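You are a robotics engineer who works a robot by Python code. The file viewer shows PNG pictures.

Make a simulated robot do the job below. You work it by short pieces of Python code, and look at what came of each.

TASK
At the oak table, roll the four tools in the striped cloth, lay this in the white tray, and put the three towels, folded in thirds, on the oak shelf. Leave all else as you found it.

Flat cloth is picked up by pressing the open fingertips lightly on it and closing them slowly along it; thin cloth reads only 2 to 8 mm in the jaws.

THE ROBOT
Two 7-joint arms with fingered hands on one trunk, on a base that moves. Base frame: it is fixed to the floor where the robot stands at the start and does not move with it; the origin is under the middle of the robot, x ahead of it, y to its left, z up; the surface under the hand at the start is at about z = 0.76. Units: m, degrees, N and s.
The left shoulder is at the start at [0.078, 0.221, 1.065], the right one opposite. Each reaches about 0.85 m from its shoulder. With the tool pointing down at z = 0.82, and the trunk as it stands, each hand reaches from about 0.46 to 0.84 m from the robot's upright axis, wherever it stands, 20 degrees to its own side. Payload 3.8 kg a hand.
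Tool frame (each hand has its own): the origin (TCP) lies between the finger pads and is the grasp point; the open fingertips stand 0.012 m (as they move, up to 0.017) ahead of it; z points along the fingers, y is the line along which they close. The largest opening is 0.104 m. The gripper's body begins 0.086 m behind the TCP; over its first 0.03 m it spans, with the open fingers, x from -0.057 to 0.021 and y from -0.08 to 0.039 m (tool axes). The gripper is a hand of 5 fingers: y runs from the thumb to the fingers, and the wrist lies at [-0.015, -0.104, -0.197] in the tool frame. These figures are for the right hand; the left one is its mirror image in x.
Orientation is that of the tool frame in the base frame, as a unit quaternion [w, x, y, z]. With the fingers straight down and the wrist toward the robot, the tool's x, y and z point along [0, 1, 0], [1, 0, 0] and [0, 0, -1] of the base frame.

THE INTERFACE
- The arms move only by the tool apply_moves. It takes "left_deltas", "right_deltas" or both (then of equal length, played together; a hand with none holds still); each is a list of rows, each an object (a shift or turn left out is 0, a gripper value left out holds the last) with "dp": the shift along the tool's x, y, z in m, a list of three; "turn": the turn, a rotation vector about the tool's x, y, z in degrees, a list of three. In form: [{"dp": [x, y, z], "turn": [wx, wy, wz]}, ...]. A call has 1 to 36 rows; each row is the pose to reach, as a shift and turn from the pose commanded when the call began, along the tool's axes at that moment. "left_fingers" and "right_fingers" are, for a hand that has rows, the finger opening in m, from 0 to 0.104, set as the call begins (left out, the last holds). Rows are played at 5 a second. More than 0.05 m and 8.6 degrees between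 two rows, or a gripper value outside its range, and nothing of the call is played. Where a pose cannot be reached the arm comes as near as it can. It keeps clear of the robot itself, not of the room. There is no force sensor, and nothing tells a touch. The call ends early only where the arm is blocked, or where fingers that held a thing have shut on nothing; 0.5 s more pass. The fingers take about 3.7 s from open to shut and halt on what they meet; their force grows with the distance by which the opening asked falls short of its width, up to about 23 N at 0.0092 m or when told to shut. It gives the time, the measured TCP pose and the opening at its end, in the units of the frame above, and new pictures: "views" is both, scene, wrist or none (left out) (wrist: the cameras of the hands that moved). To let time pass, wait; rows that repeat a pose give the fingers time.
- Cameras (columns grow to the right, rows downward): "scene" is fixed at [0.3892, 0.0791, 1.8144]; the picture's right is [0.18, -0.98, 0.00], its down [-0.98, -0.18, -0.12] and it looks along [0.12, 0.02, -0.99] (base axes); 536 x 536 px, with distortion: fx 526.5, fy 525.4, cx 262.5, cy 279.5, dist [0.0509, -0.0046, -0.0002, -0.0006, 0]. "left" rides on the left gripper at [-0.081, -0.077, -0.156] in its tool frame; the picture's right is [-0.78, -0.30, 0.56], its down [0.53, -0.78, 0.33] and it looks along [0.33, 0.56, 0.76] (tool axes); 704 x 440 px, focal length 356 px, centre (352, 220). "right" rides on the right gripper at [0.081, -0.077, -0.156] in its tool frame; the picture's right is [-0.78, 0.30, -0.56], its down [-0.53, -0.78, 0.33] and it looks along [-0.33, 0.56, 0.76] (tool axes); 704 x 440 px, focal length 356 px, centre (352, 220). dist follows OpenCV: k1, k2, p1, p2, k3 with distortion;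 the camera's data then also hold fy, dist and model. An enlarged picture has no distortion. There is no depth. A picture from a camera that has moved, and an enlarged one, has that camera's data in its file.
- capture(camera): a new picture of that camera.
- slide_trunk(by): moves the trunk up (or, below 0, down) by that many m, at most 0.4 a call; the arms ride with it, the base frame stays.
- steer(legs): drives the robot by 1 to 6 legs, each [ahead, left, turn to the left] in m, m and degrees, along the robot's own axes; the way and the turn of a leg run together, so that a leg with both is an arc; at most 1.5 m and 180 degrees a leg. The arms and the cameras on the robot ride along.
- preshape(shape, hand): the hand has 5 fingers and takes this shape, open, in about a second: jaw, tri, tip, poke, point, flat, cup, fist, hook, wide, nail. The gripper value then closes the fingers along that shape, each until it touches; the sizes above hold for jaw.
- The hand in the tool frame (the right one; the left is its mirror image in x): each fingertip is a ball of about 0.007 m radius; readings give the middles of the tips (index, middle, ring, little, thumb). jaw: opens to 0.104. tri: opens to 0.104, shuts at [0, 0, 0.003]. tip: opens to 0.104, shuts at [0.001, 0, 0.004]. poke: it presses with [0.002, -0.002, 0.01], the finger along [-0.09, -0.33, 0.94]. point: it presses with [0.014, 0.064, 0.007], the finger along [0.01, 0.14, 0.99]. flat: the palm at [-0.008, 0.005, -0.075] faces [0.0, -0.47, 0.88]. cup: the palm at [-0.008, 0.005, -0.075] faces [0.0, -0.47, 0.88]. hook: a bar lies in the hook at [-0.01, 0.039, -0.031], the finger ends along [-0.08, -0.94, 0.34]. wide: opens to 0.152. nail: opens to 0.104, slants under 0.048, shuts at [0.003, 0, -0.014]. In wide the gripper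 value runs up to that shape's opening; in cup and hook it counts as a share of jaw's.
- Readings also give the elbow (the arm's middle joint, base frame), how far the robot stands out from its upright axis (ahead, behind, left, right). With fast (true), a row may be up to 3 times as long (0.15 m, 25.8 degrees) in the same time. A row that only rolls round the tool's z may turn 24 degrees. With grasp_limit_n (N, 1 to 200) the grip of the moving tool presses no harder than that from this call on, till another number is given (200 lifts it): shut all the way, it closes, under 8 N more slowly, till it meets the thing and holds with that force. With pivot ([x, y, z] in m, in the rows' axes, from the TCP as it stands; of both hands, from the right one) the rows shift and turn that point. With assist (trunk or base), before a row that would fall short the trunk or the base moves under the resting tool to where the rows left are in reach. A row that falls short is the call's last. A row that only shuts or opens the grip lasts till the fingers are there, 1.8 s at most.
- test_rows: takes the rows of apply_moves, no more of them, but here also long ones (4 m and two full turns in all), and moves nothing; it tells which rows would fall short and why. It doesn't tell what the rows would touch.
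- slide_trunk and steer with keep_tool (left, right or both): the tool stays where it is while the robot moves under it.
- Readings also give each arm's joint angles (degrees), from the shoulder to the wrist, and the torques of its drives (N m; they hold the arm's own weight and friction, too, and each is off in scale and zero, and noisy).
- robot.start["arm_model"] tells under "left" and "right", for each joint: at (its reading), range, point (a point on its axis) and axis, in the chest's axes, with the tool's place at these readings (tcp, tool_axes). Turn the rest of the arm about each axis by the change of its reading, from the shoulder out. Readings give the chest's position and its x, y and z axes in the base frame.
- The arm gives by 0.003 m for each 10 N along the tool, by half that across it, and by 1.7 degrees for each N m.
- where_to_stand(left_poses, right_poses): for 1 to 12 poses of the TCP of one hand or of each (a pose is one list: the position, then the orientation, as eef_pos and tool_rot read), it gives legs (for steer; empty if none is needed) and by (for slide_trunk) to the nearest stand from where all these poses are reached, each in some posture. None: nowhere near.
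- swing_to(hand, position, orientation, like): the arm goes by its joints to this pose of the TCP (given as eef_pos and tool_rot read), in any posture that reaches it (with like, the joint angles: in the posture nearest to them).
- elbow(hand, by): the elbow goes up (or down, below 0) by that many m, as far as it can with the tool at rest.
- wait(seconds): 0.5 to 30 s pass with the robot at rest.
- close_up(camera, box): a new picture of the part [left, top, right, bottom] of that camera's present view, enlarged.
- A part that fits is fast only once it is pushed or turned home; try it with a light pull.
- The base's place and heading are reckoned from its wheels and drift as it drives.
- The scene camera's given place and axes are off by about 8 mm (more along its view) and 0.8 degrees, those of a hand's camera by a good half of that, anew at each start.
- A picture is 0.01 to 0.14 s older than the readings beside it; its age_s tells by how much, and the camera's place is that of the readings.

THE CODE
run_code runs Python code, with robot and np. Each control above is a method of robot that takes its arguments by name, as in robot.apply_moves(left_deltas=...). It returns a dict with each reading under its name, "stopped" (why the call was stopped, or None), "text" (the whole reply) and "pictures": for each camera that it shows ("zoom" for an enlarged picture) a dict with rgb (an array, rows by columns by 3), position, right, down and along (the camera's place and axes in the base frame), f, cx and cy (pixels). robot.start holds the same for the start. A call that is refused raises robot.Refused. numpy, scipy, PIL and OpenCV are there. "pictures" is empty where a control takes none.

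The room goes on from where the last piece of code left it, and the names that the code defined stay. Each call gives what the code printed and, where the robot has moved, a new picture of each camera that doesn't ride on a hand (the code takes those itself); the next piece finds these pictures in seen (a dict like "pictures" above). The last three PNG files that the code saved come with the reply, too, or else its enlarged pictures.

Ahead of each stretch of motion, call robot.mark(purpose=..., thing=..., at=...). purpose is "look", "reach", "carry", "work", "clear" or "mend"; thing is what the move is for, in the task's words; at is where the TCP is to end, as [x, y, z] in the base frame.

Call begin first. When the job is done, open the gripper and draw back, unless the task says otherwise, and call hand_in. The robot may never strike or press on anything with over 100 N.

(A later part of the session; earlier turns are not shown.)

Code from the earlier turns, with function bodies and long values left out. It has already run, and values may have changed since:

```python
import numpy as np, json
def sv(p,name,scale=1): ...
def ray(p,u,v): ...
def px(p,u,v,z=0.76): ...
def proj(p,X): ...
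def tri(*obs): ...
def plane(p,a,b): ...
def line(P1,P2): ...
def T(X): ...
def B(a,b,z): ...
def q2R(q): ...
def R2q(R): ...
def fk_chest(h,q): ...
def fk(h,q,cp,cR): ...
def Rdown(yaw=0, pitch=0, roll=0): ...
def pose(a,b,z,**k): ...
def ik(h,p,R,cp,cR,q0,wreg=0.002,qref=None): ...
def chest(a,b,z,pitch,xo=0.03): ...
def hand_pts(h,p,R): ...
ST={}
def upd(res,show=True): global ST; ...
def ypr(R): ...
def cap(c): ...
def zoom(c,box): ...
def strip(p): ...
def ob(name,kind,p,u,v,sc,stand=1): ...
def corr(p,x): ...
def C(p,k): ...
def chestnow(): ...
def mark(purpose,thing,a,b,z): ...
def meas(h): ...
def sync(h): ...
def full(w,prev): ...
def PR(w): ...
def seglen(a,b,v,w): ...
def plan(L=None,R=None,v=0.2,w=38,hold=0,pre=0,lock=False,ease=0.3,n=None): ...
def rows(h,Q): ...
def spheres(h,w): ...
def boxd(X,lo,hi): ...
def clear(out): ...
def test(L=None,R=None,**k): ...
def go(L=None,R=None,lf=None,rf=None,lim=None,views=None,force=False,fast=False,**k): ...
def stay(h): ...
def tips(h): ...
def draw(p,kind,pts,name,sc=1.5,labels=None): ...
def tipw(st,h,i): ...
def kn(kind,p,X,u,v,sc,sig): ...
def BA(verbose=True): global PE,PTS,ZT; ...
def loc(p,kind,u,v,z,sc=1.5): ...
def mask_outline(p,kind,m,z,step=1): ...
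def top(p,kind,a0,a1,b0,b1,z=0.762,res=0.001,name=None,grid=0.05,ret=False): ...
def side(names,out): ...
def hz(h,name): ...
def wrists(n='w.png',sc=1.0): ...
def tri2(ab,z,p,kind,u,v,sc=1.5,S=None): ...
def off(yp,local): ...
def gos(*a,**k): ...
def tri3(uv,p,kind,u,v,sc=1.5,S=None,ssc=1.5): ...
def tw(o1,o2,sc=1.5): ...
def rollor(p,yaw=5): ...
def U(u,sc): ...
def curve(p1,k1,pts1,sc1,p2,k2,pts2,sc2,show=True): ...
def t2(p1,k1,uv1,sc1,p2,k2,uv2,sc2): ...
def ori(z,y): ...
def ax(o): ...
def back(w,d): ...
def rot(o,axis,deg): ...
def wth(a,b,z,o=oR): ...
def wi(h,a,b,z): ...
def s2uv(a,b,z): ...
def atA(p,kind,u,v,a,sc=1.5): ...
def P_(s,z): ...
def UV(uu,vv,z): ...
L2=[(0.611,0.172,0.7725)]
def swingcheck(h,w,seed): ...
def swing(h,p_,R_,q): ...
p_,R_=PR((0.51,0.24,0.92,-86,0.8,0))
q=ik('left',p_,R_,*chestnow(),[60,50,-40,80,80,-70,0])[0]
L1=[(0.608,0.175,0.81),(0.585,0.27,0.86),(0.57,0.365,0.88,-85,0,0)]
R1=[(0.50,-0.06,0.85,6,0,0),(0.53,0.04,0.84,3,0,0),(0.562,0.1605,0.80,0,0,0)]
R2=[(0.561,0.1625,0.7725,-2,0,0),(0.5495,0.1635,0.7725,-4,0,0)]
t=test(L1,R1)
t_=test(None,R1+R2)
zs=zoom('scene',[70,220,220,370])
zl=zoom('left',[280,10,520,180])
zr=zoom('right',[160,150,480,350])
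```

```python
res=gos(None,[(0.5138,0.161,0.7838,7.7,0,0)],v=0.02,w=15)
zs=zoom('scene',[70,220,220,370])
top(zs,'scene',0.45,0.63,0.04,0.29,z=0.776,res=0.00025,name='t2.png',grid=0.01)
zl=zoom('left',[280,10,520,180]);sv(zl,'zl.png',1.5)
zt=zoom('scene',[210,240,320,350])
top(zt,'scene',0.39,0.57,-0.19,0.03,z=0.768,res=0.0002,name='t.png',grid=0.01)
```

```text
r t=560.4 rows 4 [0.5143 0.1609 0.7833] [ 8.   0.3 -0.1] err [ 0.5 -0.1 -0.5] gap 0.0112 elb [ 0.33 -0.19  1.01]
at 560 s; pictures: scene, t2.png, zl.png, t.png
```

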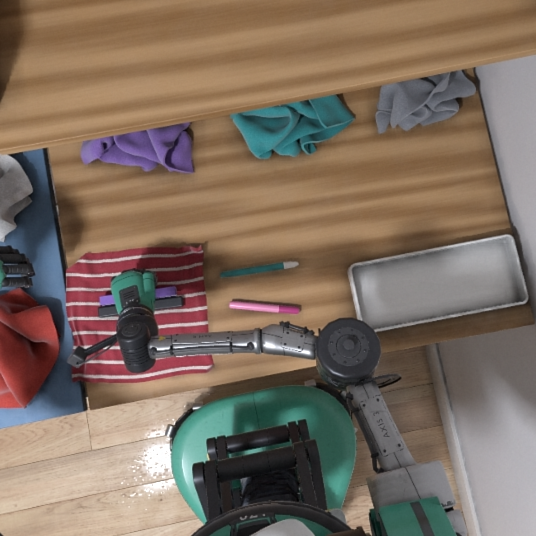

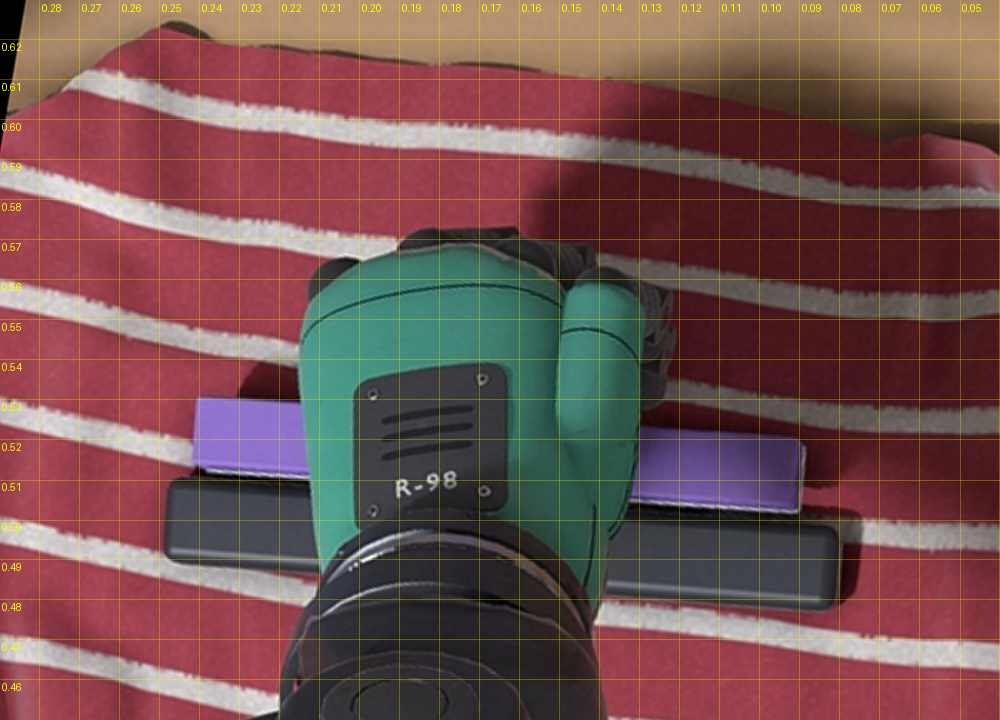

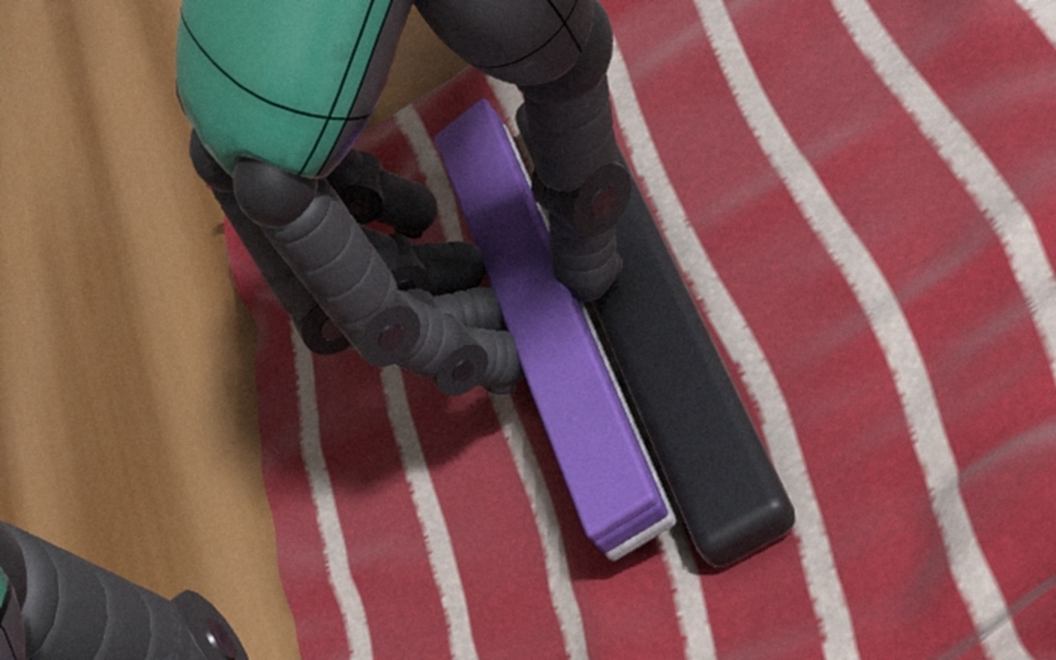

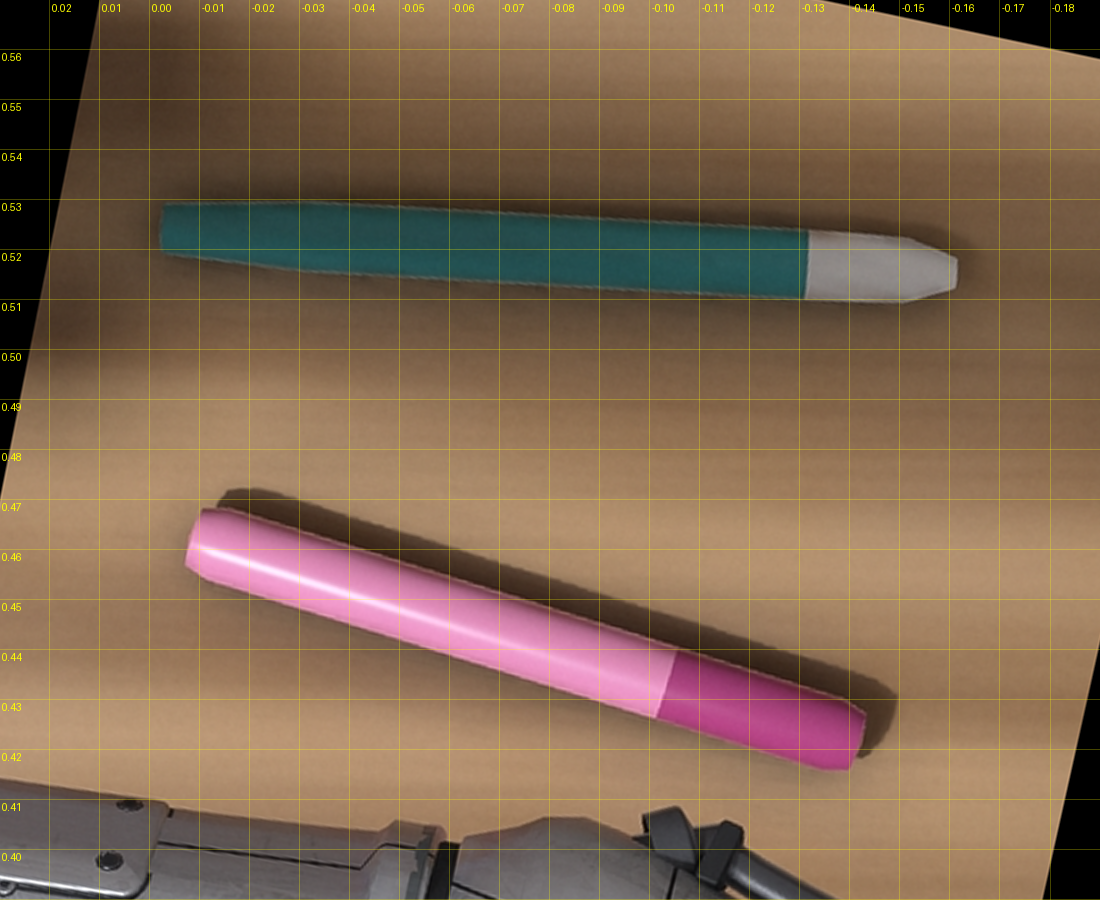

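```python
res=gos(None,[(0.5148,0.161,0.7842)],n=1)
res=gos(None,stay('right'),rf=0.027,n=1)
g=(0.5185,-0.0845,0.7708,3,0,0)
mark('reach','teal pen',*g[:3])
res=gos(None,[(0.516,0.159,0.806),(0.518,0.03,0.815,5,0,0),(g[0],g[1]+0.004,0.795,3,0,0),g],v=0.15)
res=gos(None,stay('right'),rf=0.0,lim=8,n=2,hold=3)
print(np.array(ST['right_fingertips']))
zt=zoom('scene',[210,220,320,330])
top(zt,'scene',0.47,0.57,-0.19,0.03,z=0.768,res=0.0002,name='t.png',grid=0.01)
zs=zoom('scene',[70,220,220,370])
top(zs,'scene',0.45,0.63,0.04,0.29,z=0.773,res=0.00025,name='t2.png',grid=0.01)
zl=zoom('left',[280,10,520,180]);sv(zl,'zl.png',1.5)
```

```text
r t=560.8 rows 1 [0.5153 0.1604 0.7837] [ 7.9  0.3 -0.1] err [ 0.5 -0.6 -0.5] gap 0.0112 elb [ 0.33 -0.19  1.01]
  r t=562.2 rows 1 [0.5153 0.1606 0.7838] [ 7.9  0.3 -0.1] err [ 0.5 -0.4 -0.4] gap 0.024 elb [ 0.33 -0.19  1.01]
  r t=565.0 rows 12 [ 0.5193 -0.0848  0.7711] [ 3.1  0.3 -0.1] err [ 0.8 -0.3  0.3] gap 0.024 elb [ 0.28 -0.4   1.03]
  r t=567.0 rows 5 [ 0.5194 -0.085   0.7712] [ 3.1  0.3 -0.1] err [ 0.9 -0.5  0.4] gap 0.0084 elb [ 0.28 -0.4   1.03]
[[ 0.0055  0.0113  0.0053]
 [-0.0103  0.0111  0.0025]
 [-0.0278  0.0067  0.0005]
 [-0.0433  0.0076 -0.0119]
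 [ 0.0006 -0.0135  0.0028]]
at 567 s; pictures: scene, t.png, t2.png, zl.png
```

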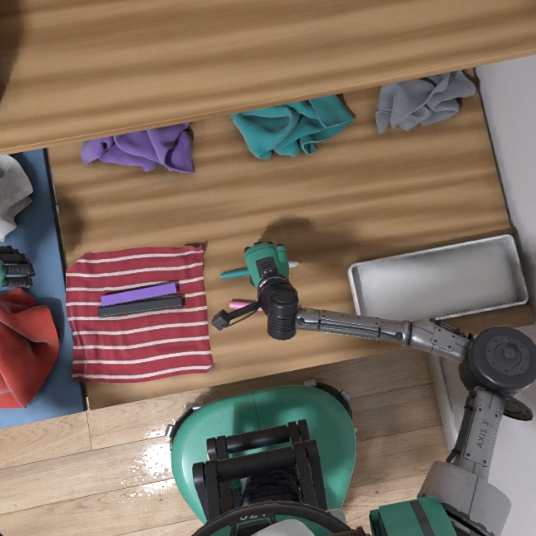

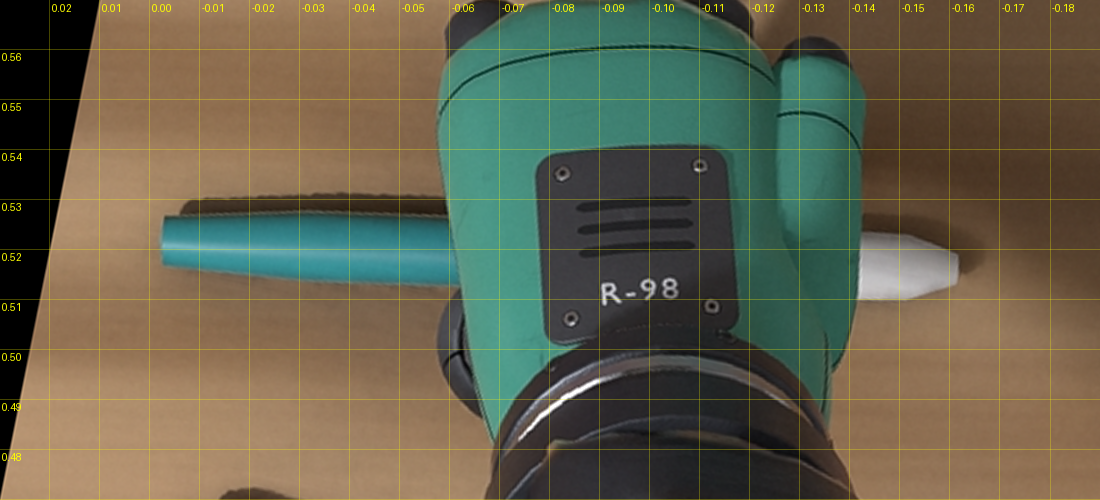

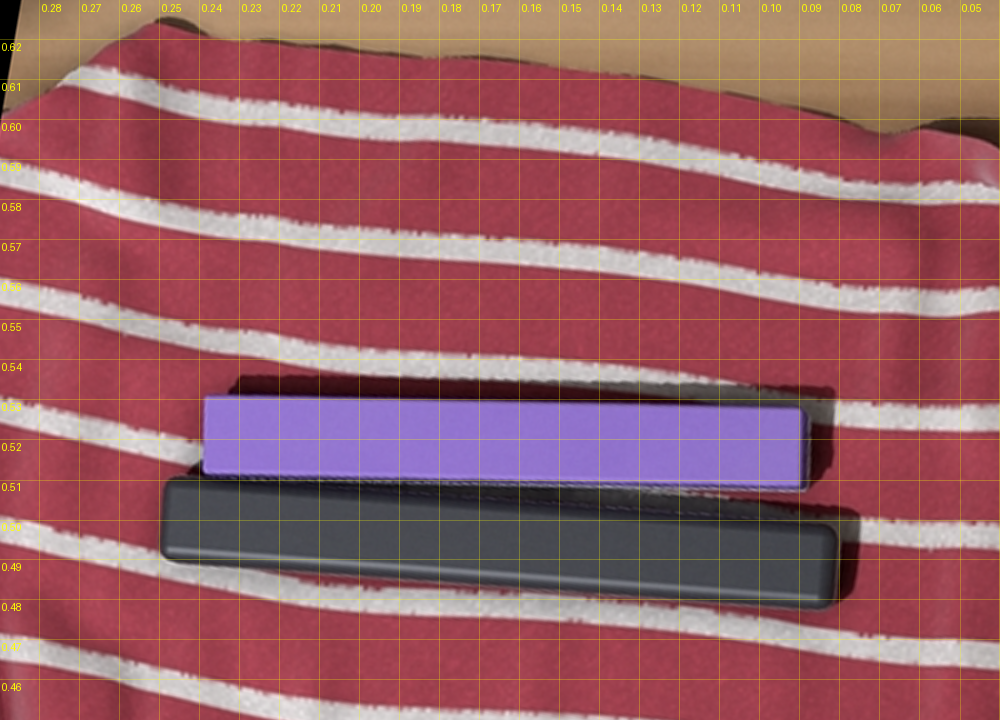

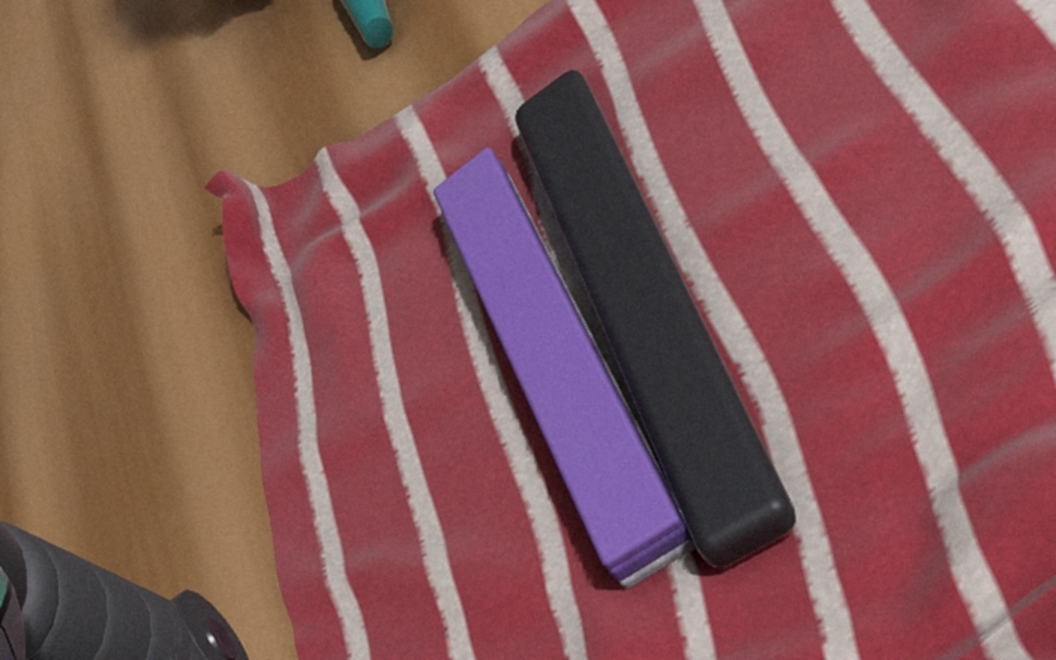

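```python
mark('carry','teal pen',0.5068,0.162,0.787)
res=gos(None,[(0.519,-0.08,0.793),(0.513,0.03,0.81,3,2,0),(0.507,0.156,0.80,2.1,5,0),(0.5068,0.162,0.7875,2.1,5,0)],v=0.14)
zs=zoom('scene',[70,220,220,370])
top(zs,'scene',0.47,0.57,0.04,0.29,z=0.783,res=0.00022,name='t2.png',grid=0.01)
zl=zoom('left',[280,10,520,180]);sv(zl,'zl.png',1.5)
zr=zoom('right',[160,150,480,350]);sv(zr,'zr.png',1.5)
```

```text
r t=570.0 rows 12 [0.5067 0.162  0.7873] [ 2.4  5.1 -0.1] err [-0.1  0.  -0.2] gap 0.0076 elb [ 0.33 -0.18  1.01]
at 570 s; pictures: scene, t2.png, zl.png, zr.png
```

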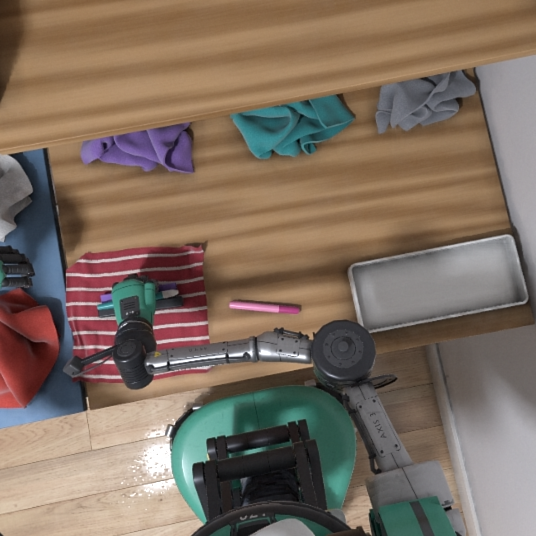

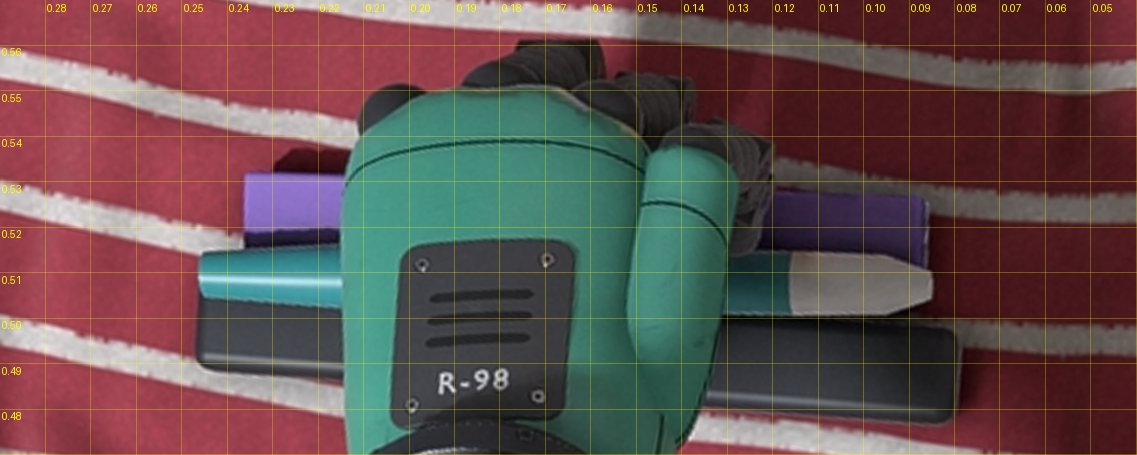

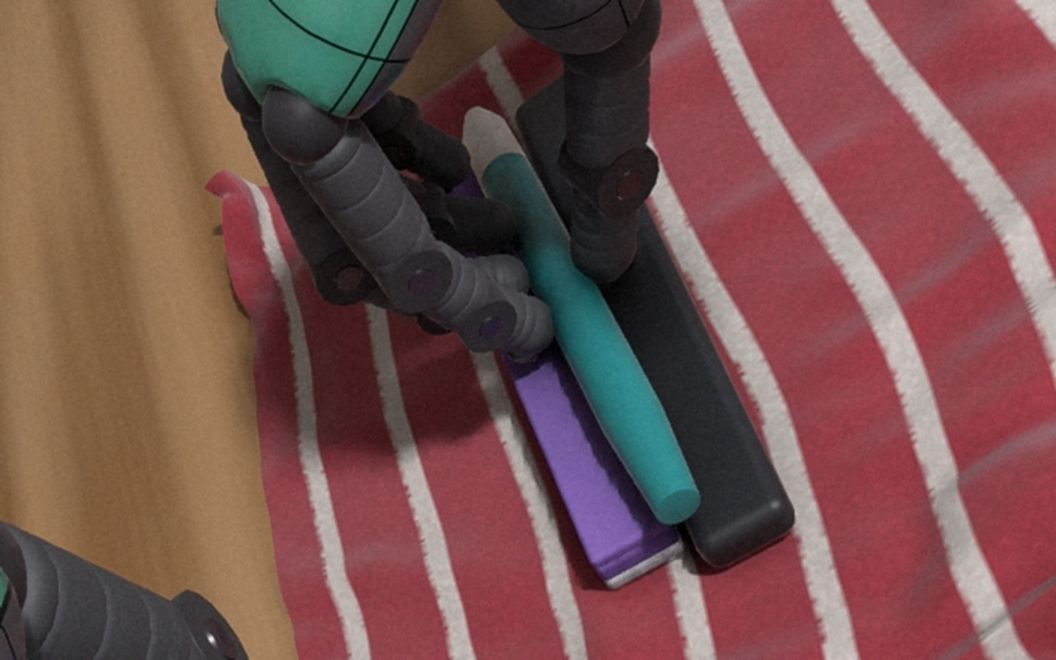

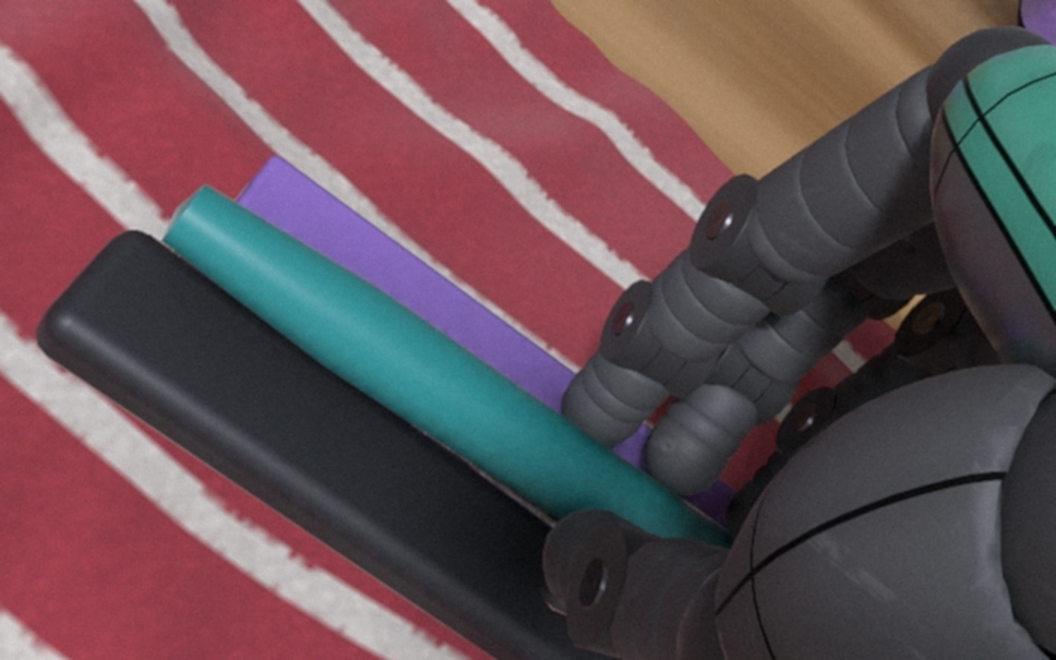

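```python
res=gos(None,[(0.5072,0.162,0.7905,0.2,8,0)],v=0.02,w=15)
res=gos(None,stay('right'),rf=0.02,n=1)
zs=zoom('scene',[70,220,220,370])
top(zs,'scene',0.47,0.57,0.04,0.29,z=0.778,res=0.00022,name='t2.png',grid=0.01)
zl=zoom('left',[280,10,520,180]);sv(zl,'zl.png',1.5)
```

```text
r t=571.2 rows 3 [0.5077 0.1616 0.7896] [ 0.2  8.1 -0.3] err [ 0.5 -0.4 -0.9] gap 0.0076 elb [ 0.33 -0.18  1.  ]
  r t=572.7 rows 1 [0.5077 0.1618 0.7899] [ 0.2  8.1 -0.3] err [ 0.5 -0.2 -0.6] gap 0.0204 elb [ 0.33 -0.18  1.  ]
at 573 s; pictures: scene, t2.png, zl.png
```

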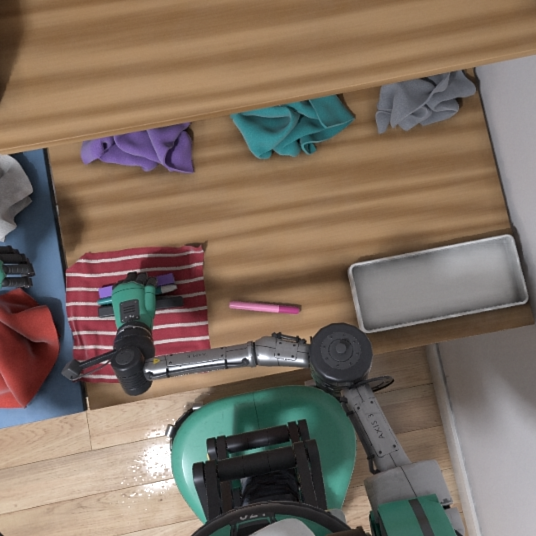

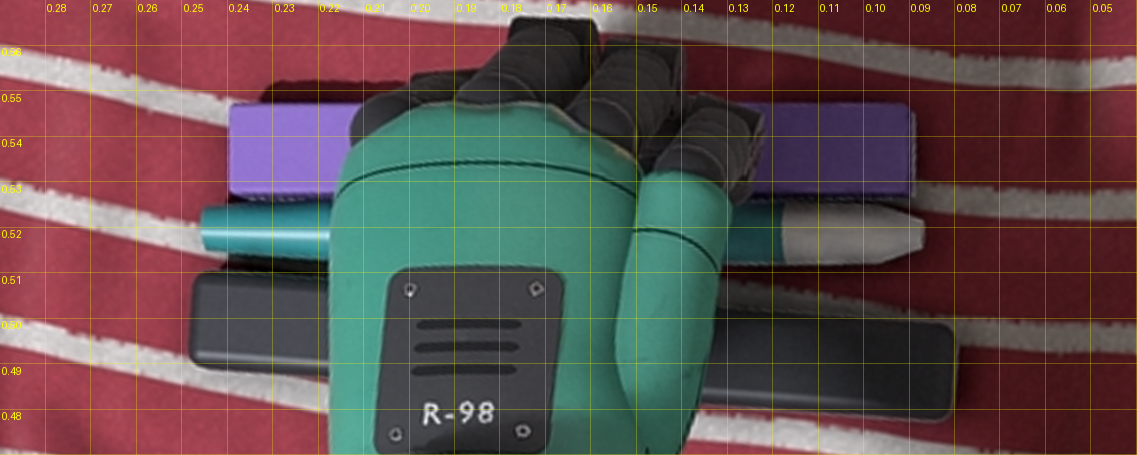

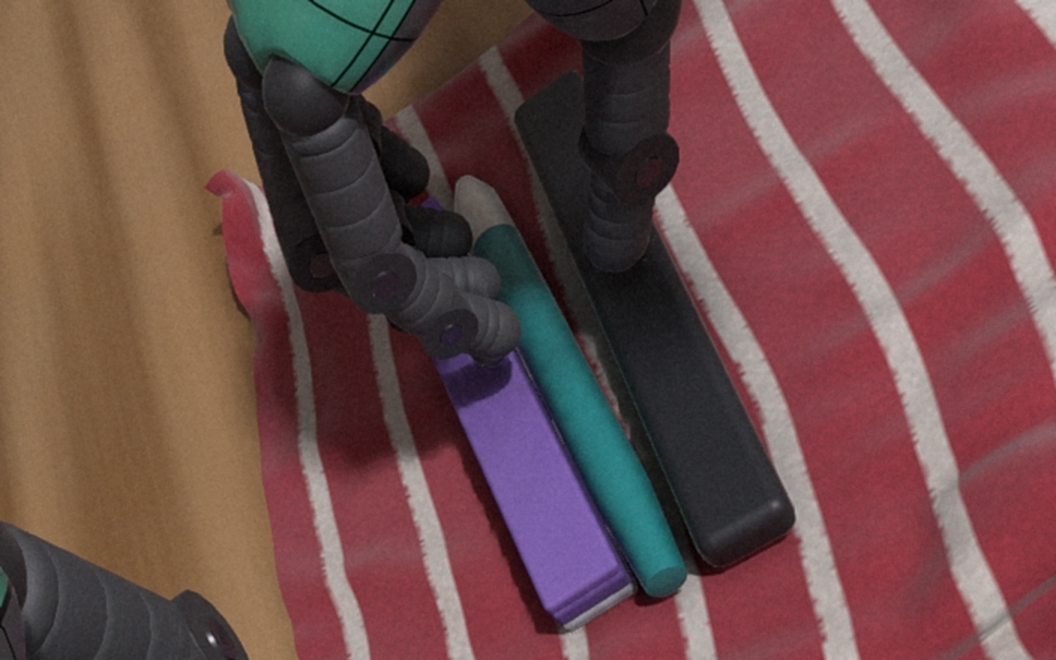

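```python
mark('mend','four tools',0.516,0.163,0.781)
R1=[(0.503,0.162,0.80,-1,14,0),(0.486,0.163,0.797,-3,25,0),(0.485,0.163,0.781,-3,25,0)]
R2=[(0.516,0.162,0.781)]
t=test(None,R1+R2)
if 'every row' in t['text']:
    res=gos(None,R1,rf=0.028,v=0.05,w=25)
    print(tips('right'))
    res=gos(None,R2,v=0.025)
    res=gos(None,[(0.517,0.162,0.80),(0.55,0.162,0.80,0,8,0),(0.563,0.162,0.788,2,3,0)],v=0.07,w=25)
    print(tips('right'))
    zs=zoom('scene',[70,220,220,370])
    top(zs,'scene',0.47,0.63,0.04,0.29,z=0.772,res=0.00022,name='t2.png',grid=0.01)
    zl=zoom('left',[260,10,500,180]);sv(zl,'zl.png',1.5)
```

```text
5 rows {'shelf': 0.223, 'wall': 0.341, 'hands': 0.106}
every row is in reach
right fingertips at the last pose, as now bent (base frame): [[0.437, 0.348, 0.785], [0.442, 0.332, 0.786], [0.446, 0.316, 0.788], [0.448, 0.3, 0.8], [0.409, 0.333, 0.771]]
  r t=574.4 rows 7 [0.486  0.1627 0.7807] [-2.7 24.9 -0.3] err [ 1.  -0.3 -0.3] gap 0.0272 elb [ 0.29 -0.17  0.94]
[[0.5072 0.1671 0.7858]
 [0.5065 0.1506 0.7861]
 [0.5041 0.1336 0.7896]
 [0.4994 0.1196 0.8015]
 [0.468  0.1632 0.7689]]
  r t=576.4 rows 8 [0.5165 0.1616 0.7804] [-2.7 24.9 -0.3] err [ 0.5 -0.4 -0.6] gap 0.0272 elb [ 0.3  -0.17  0.94]
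  r t=578.5 rows 8 [0.564  0.1621 0.7877] [ 1.9  3.  -0.2] err [ 1.   0.1 -0.3] gap 0.0272 elb [ 0.33 -0.16  1.  ]
[[0.5852 0.1682 0.7846]
 [0.5858 0.1517 0.7849]
 [0.5862 0.1346 0.7887]
 [0.5873 0.1204 0.8012]
 [0.5429 0.1612 0.7835]]
at 578 s; pictures: scene, t2.png, zl.png
```

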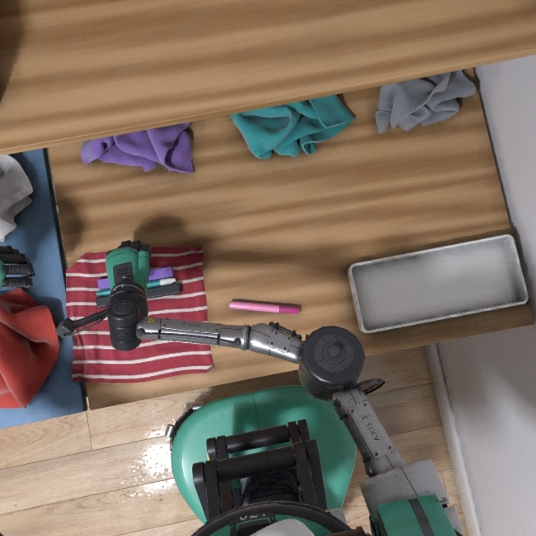

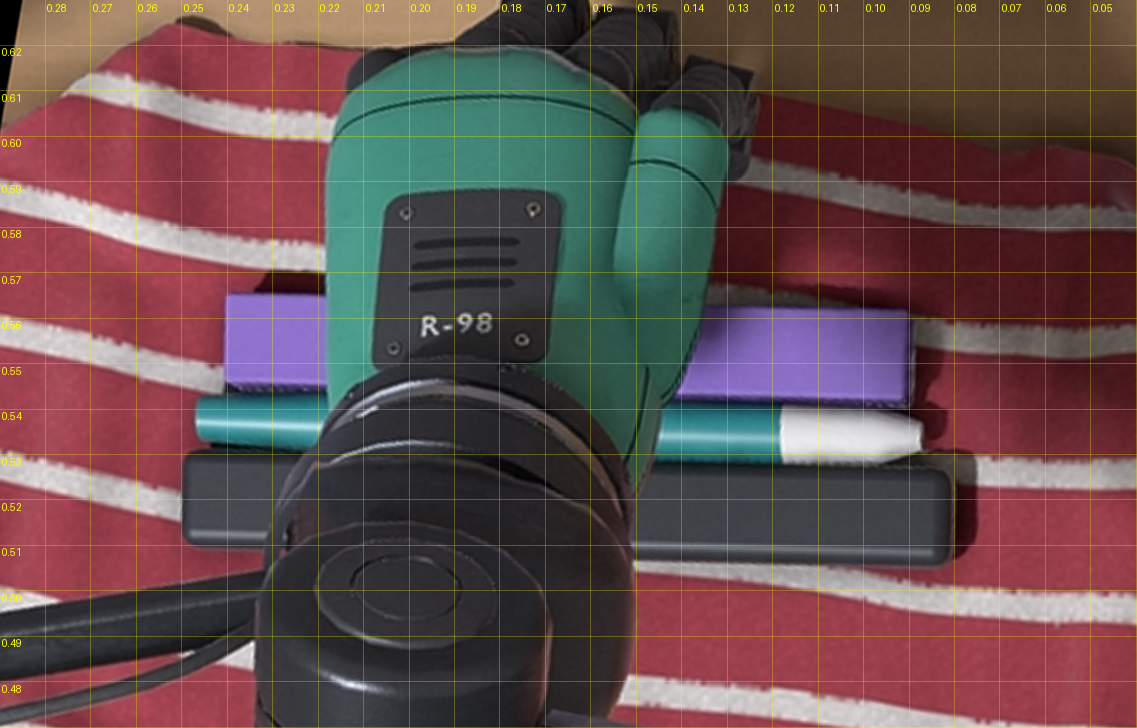

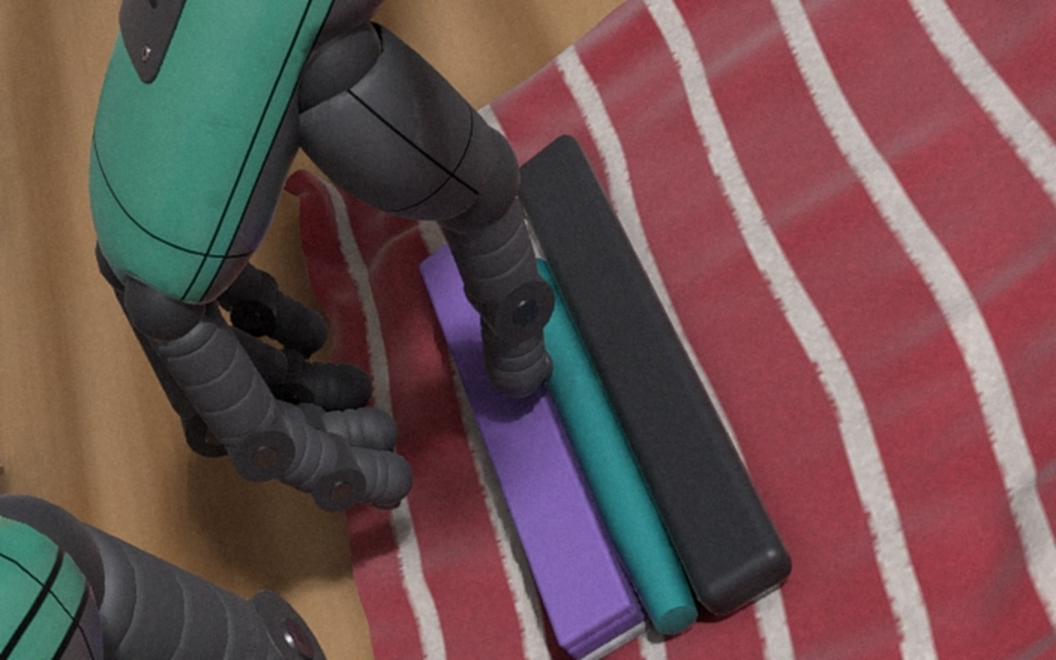

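```python
zl=zoom('left',[330,75,440,145]);sv(zl,'zl.png',1.5)
zr=zoom('right',[290,280,420,370]);sv(zr,'zr.png',1.5)
print(ST['right_fingertips'])
```

```text
[[0.0054, 0.0212, 0.0042], [-0.0111, 0.0213, 0.004], [-0.0282, 0.0213, 0.0002], [-0.0425, 0.0226, -0.0122], [-0.0002, -0.0213, 0.0031]]
at 578 s; pictures: zl.png, zr.png
```

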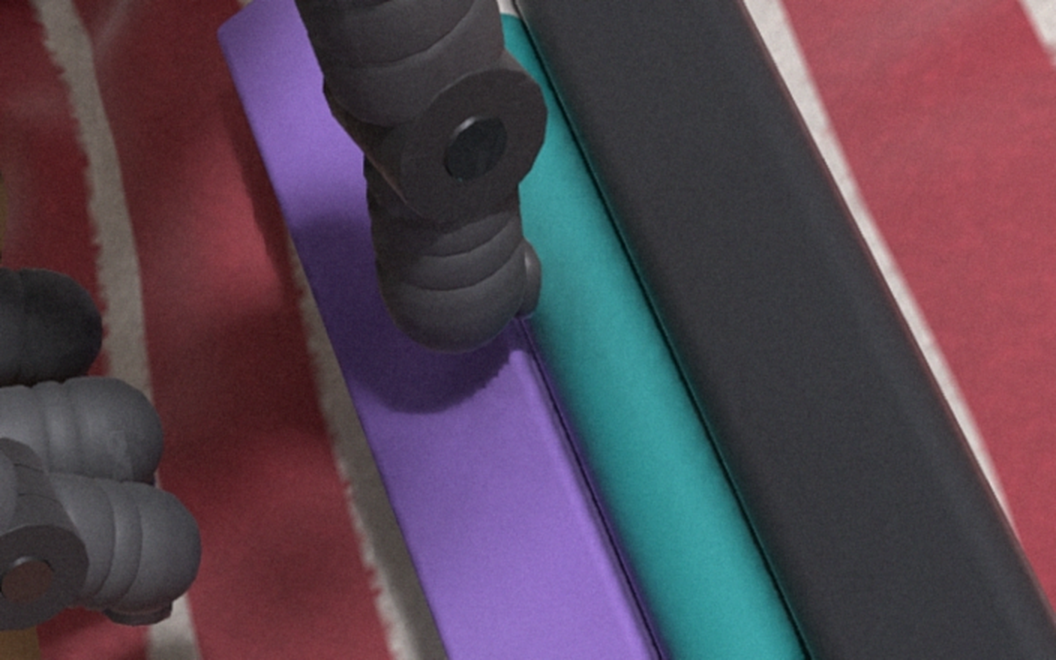

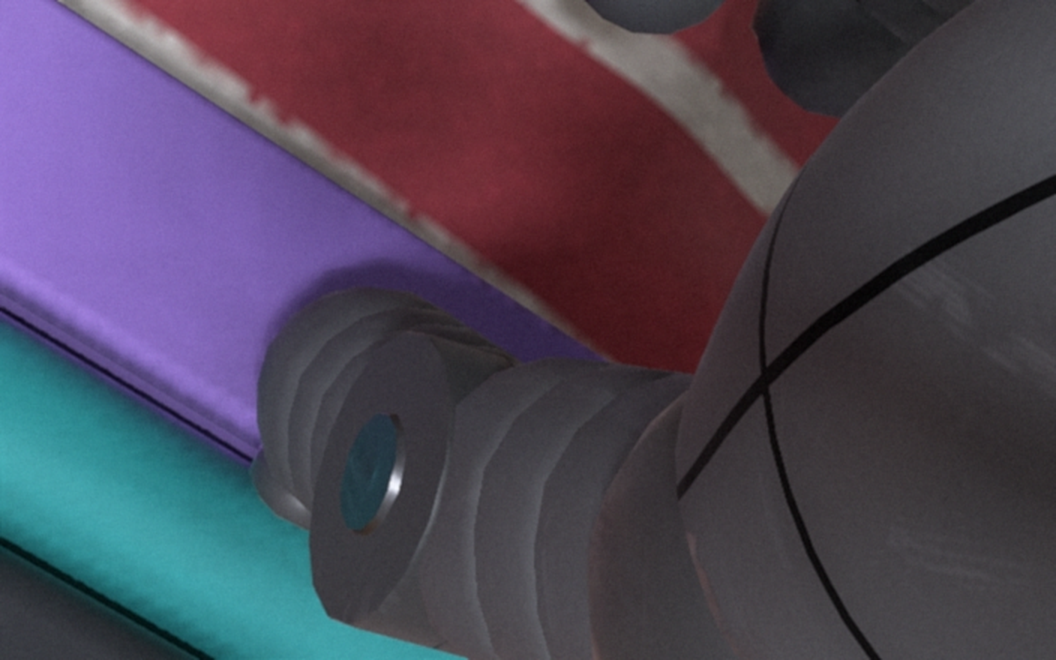

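```python
res=gos(None,[(0.5645,0.163,0.7818)],v=0.015)
res=gos(None,[(0.585,0.163,0.7815)],v=0.025)
print(tips('right'))
zl=zoom('left',[260,10,500,180]);sv(zl,'zl.png',1.5)
zs=zoom('scene',[70,220,220,370])
top(zs,'scene',0.47,0.63,0.04,0.29,z=0.772,res=0.00022,name='t2.png',grid=0.01)
```

```text
r t=579.6 rows 4 [0.5643 0.1623 0.7819] [ 2.1  3.  -0.1] err [-0.2 -0.7  0.1] gap 0.0272 elb [ 0.33 -0.16  1.  ]
  r t=581.4 rows 6 [0.5854 0.1623 0.7818] [ 1.9  3.  -0.1] err [ 0.4 -0.7  0.3] gap 0.0288 elb [ 0.32 -0.15  1.01]
[[0.6066 0.1684 0.7787]
 [0.6072 0.1519 0.7789]
 [0.6076 0.1348 0.7828]
 [0.6087 0.1206 0.7952]
 [0.5643 0.1614 0.7776]]
at 581 s; pictures: scene, zl.png, t2.png
```

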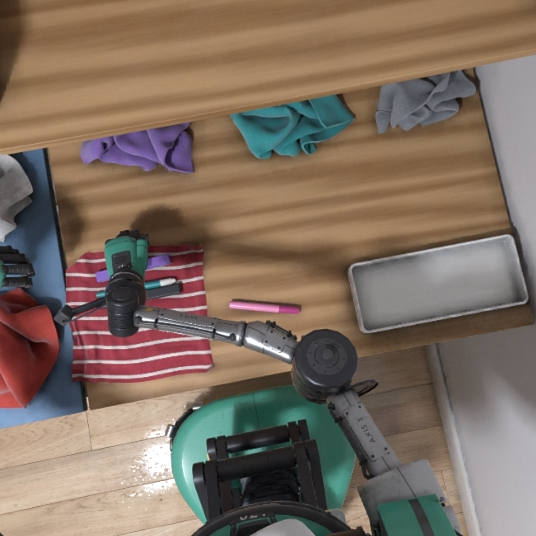

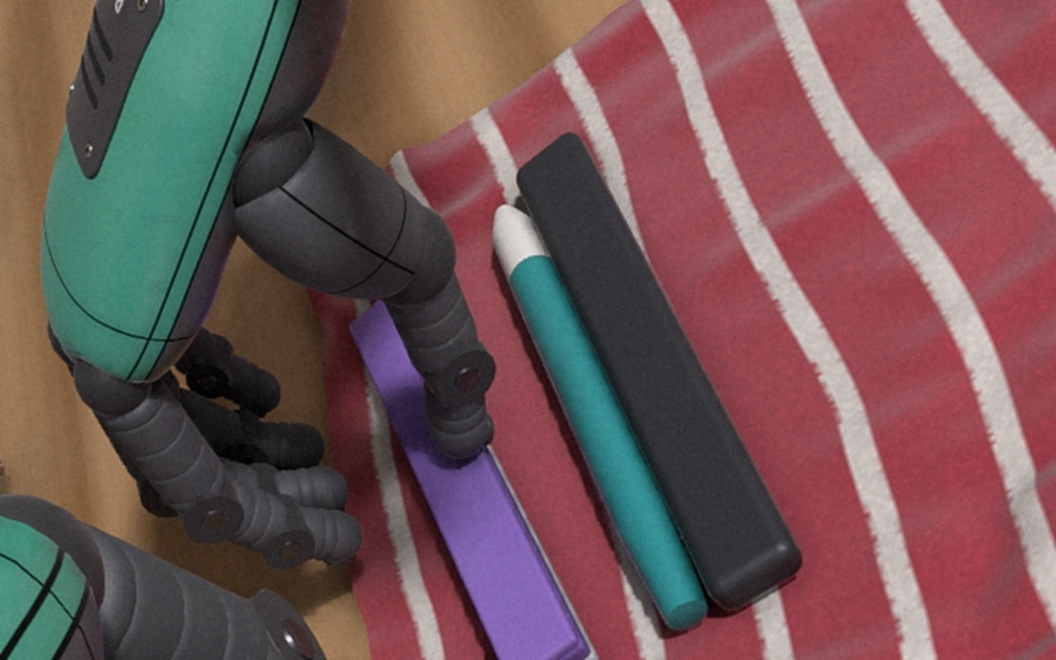

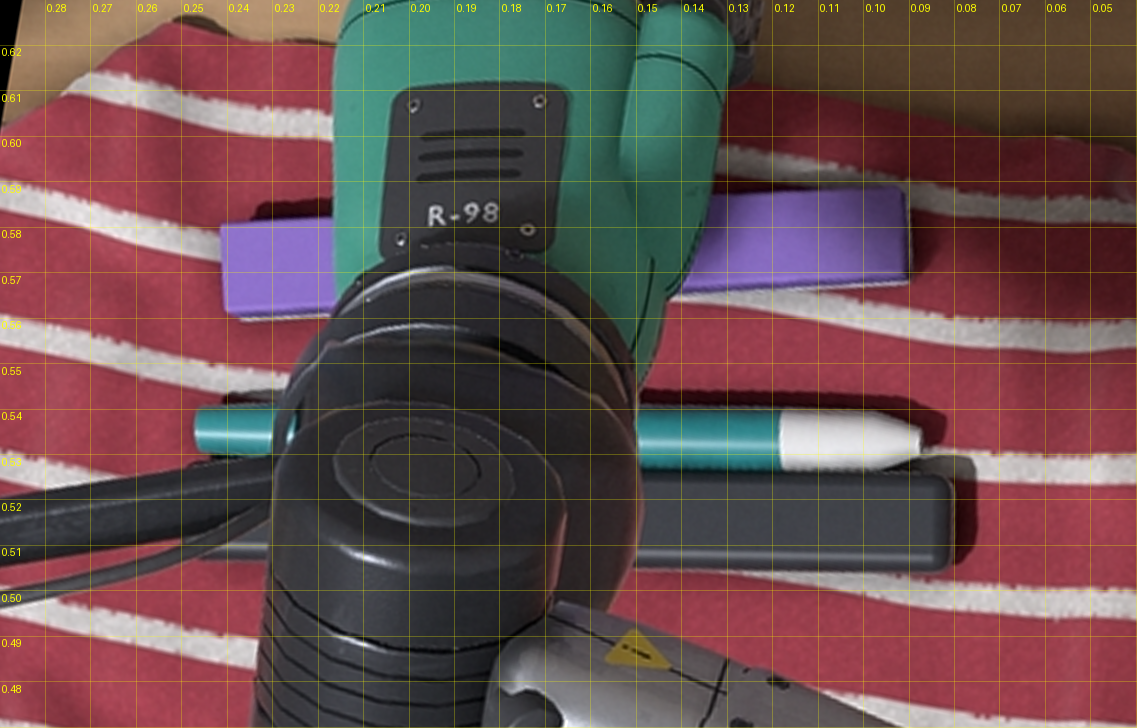

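```python
mark('reach','purple bar',0.5718,0.163,0.7705)
res=gos(None,[(0.583,0.163,0.787),(0.573,0.163,0.785,8,1,0),(0.572,0.163,0.7703,8,1,0)],v=0.04)
res=gos(None,stay('right'),rf=0.0,lim=6,n=2,hold=3)
print(np.array(ST['right_fingertips']))
mark('carry','purple bar',0.513,0.162,0.787)
res=gos(None,[(0.571,0.163,0.787),(0.555,0.163,0.795),(0.52,0.162,0.795,7,1,0),(0.5135,0.162,0.7895,7,1,0)],v=0.06)
zs=zoom('scene',[70,220,220,370])
top(zs,'scene',0.47,0.57,0.04,0.29,z=0.784,res=0.00022,name='t2.png',grid=0.01)
zl=zoom('left',[280,10,520,180]);sv(zl,'zl.png',1.5)
zr=zoom('right',[160,150,480,350]);sv(zr,'zr.png',1.5)
```

```text
r t=583.2 rows 6 [0.5723 0.1628 0.7701] [ 7.9  1.2 -0.1] err [ 0.3 -0.2 -0.2] gap 0.0304 elb [ 0.33 -0.16  1.01]
  r t=585.2 rows 5 [0.5721 0.1628 0.7702] [7.9 1.2 0. ] err [ 0.1 -0.2 -0.1] gap 0.0144 elb [ 0.33 -0.16  1.01]
[[ 0.0061  0.0131  0.0041]
 [-0.011   0.0126  0.003 ]
 [-0.0278  0.0093  0.0001]
 [-0.0423  0.0094 -0.0124]
 [ 0.0001 -0.016   0.0027]]
  r t=587.3 rows 9 [0.5138 0.1622 0.7893] [ 7.5  1.2 -0.1] err [ 0.3  0.2 -0.2] gap 0.0144 elb [ 0.33 -0.19  1.01]
at 587 s; pictures: scene, t2.png, zl.png, zr.png
```

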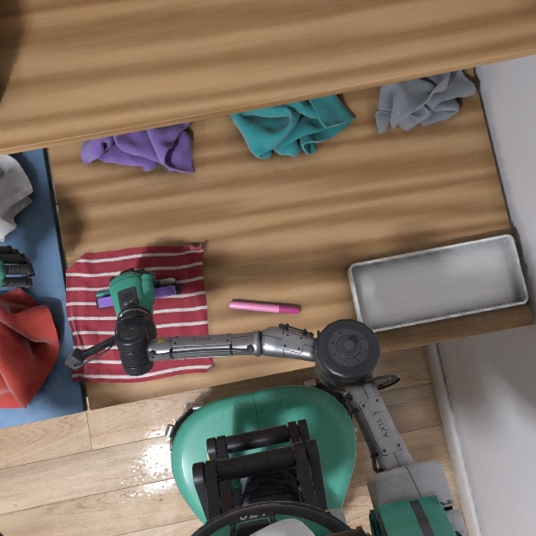

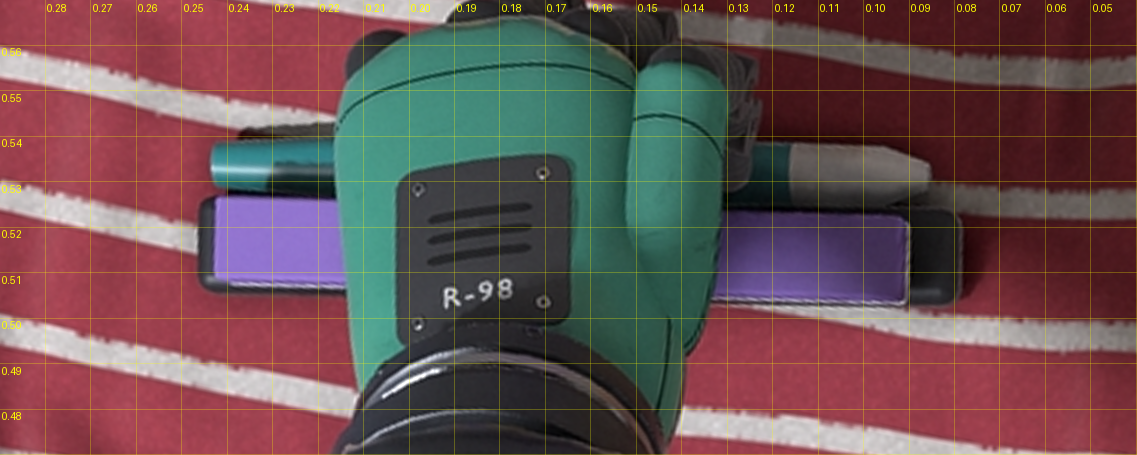

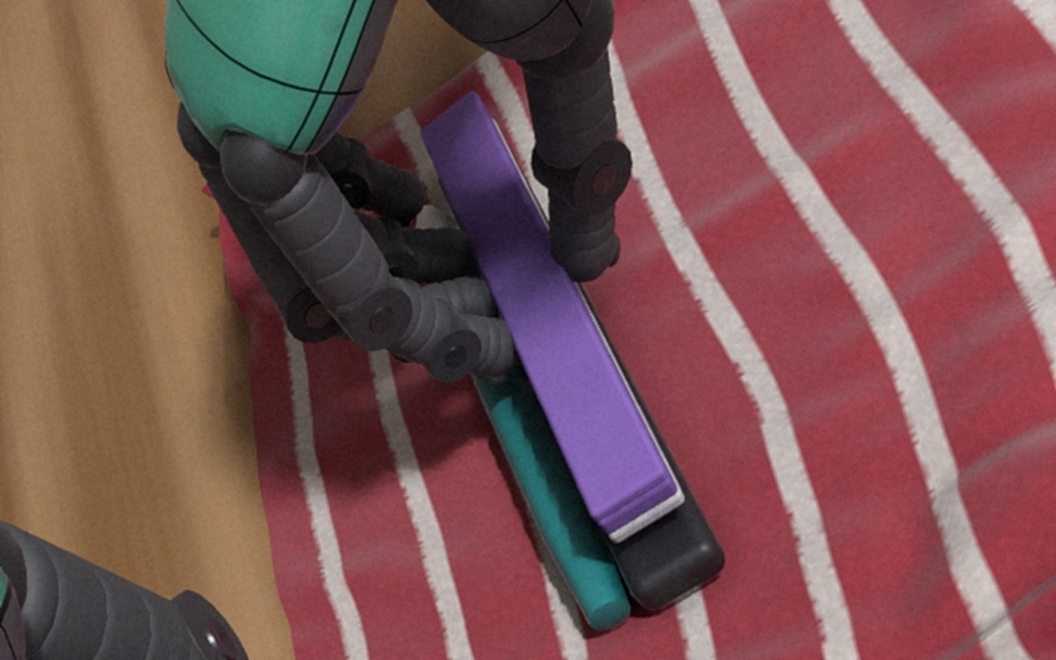

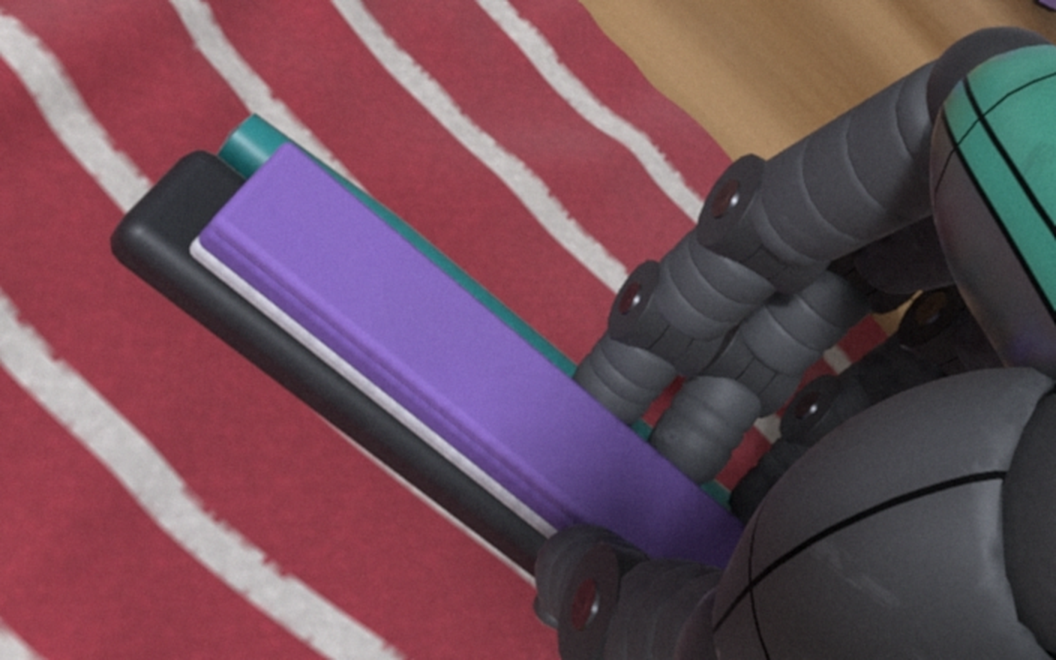

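```python
res=gos(None,[(0.5145,0.160,0.7862,7.3,2,0)],v=0.015)
res=gos(None,stay('right'),rf=0.026,n=1)
g=(0.4415,-0.0785,0.7708,-11,0,0)
mark('reach','pink pen',*g[:3])
res=gos(None,[(0.5145,0.158,0.81),(0.47,0.02,0.82,0,0,0),(g[0],g[1]+0.004,0.795,-10,0,0),g],v=0.15,rf=0.03)
res=gos(None,stay('right'),rf=0.0,lim=8,n=2,hold=3)
print(np.array(ST['right_fingertips']))
zt=zoom('scene',[210,240,320,350])
top(zt,'scene',0.39,0.52,-0.19,0.03,z=0.768,res=0.0002,name='t.png',grid=0.01)
zs=zoom('scene',[70,220,220,370])
top(zs,'scene',0.47,0.63,0.04,0.29,z=0.778,res=0.00022,name='t2.png',grid=0.01)
zl=zoom('left',[280,10,520,180]);sv(zl,'zl.png',1.5)
```

```text
r t=588.5 rows 3 [0.5153 0.1598 0.7855] [ 7.5  2.1 -0.1] err [ 0.8 -0.2 -0.7] gap 0.0144 elb [ 0.33 -0.19  1.  ]
  r t=589.7 rows 1 [0.5153 0.16   0.7856] [ 7.5  2.1 -0.1] err [ 0.8 -0.  -0.6] gap 0.024 elb [ 0.33 -0.19  1.  ]
  r t=592.5 rows 12 [ 0.442  -0.079   0.7704] [-10.6   0.2  -0.1] err [ 0.5 -0.5 -0.4] gap 0.028 elb [ 0.27 -0.4   1.  ]
  r t=594.7 rows 5 [ 0.4422 -0.0789  0.7712] [-10.6   0.2  -0.1] err [ 0.7 -0.4  0.4] gap 0.0064 elb [ 0.27 -0.4   1.  ]
[[ 0.0063  0.0113  0.0055]
 [-0.0099  0.0096  0.0046]
 [-0.0284  0.0061  0.0013]
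 [-0.043   0.0058 -0.0122]
 [ 0.0001 -0.0154  0.0029]]
at 595 s; pictures: scene, t.png, t2.png, zl.png
```

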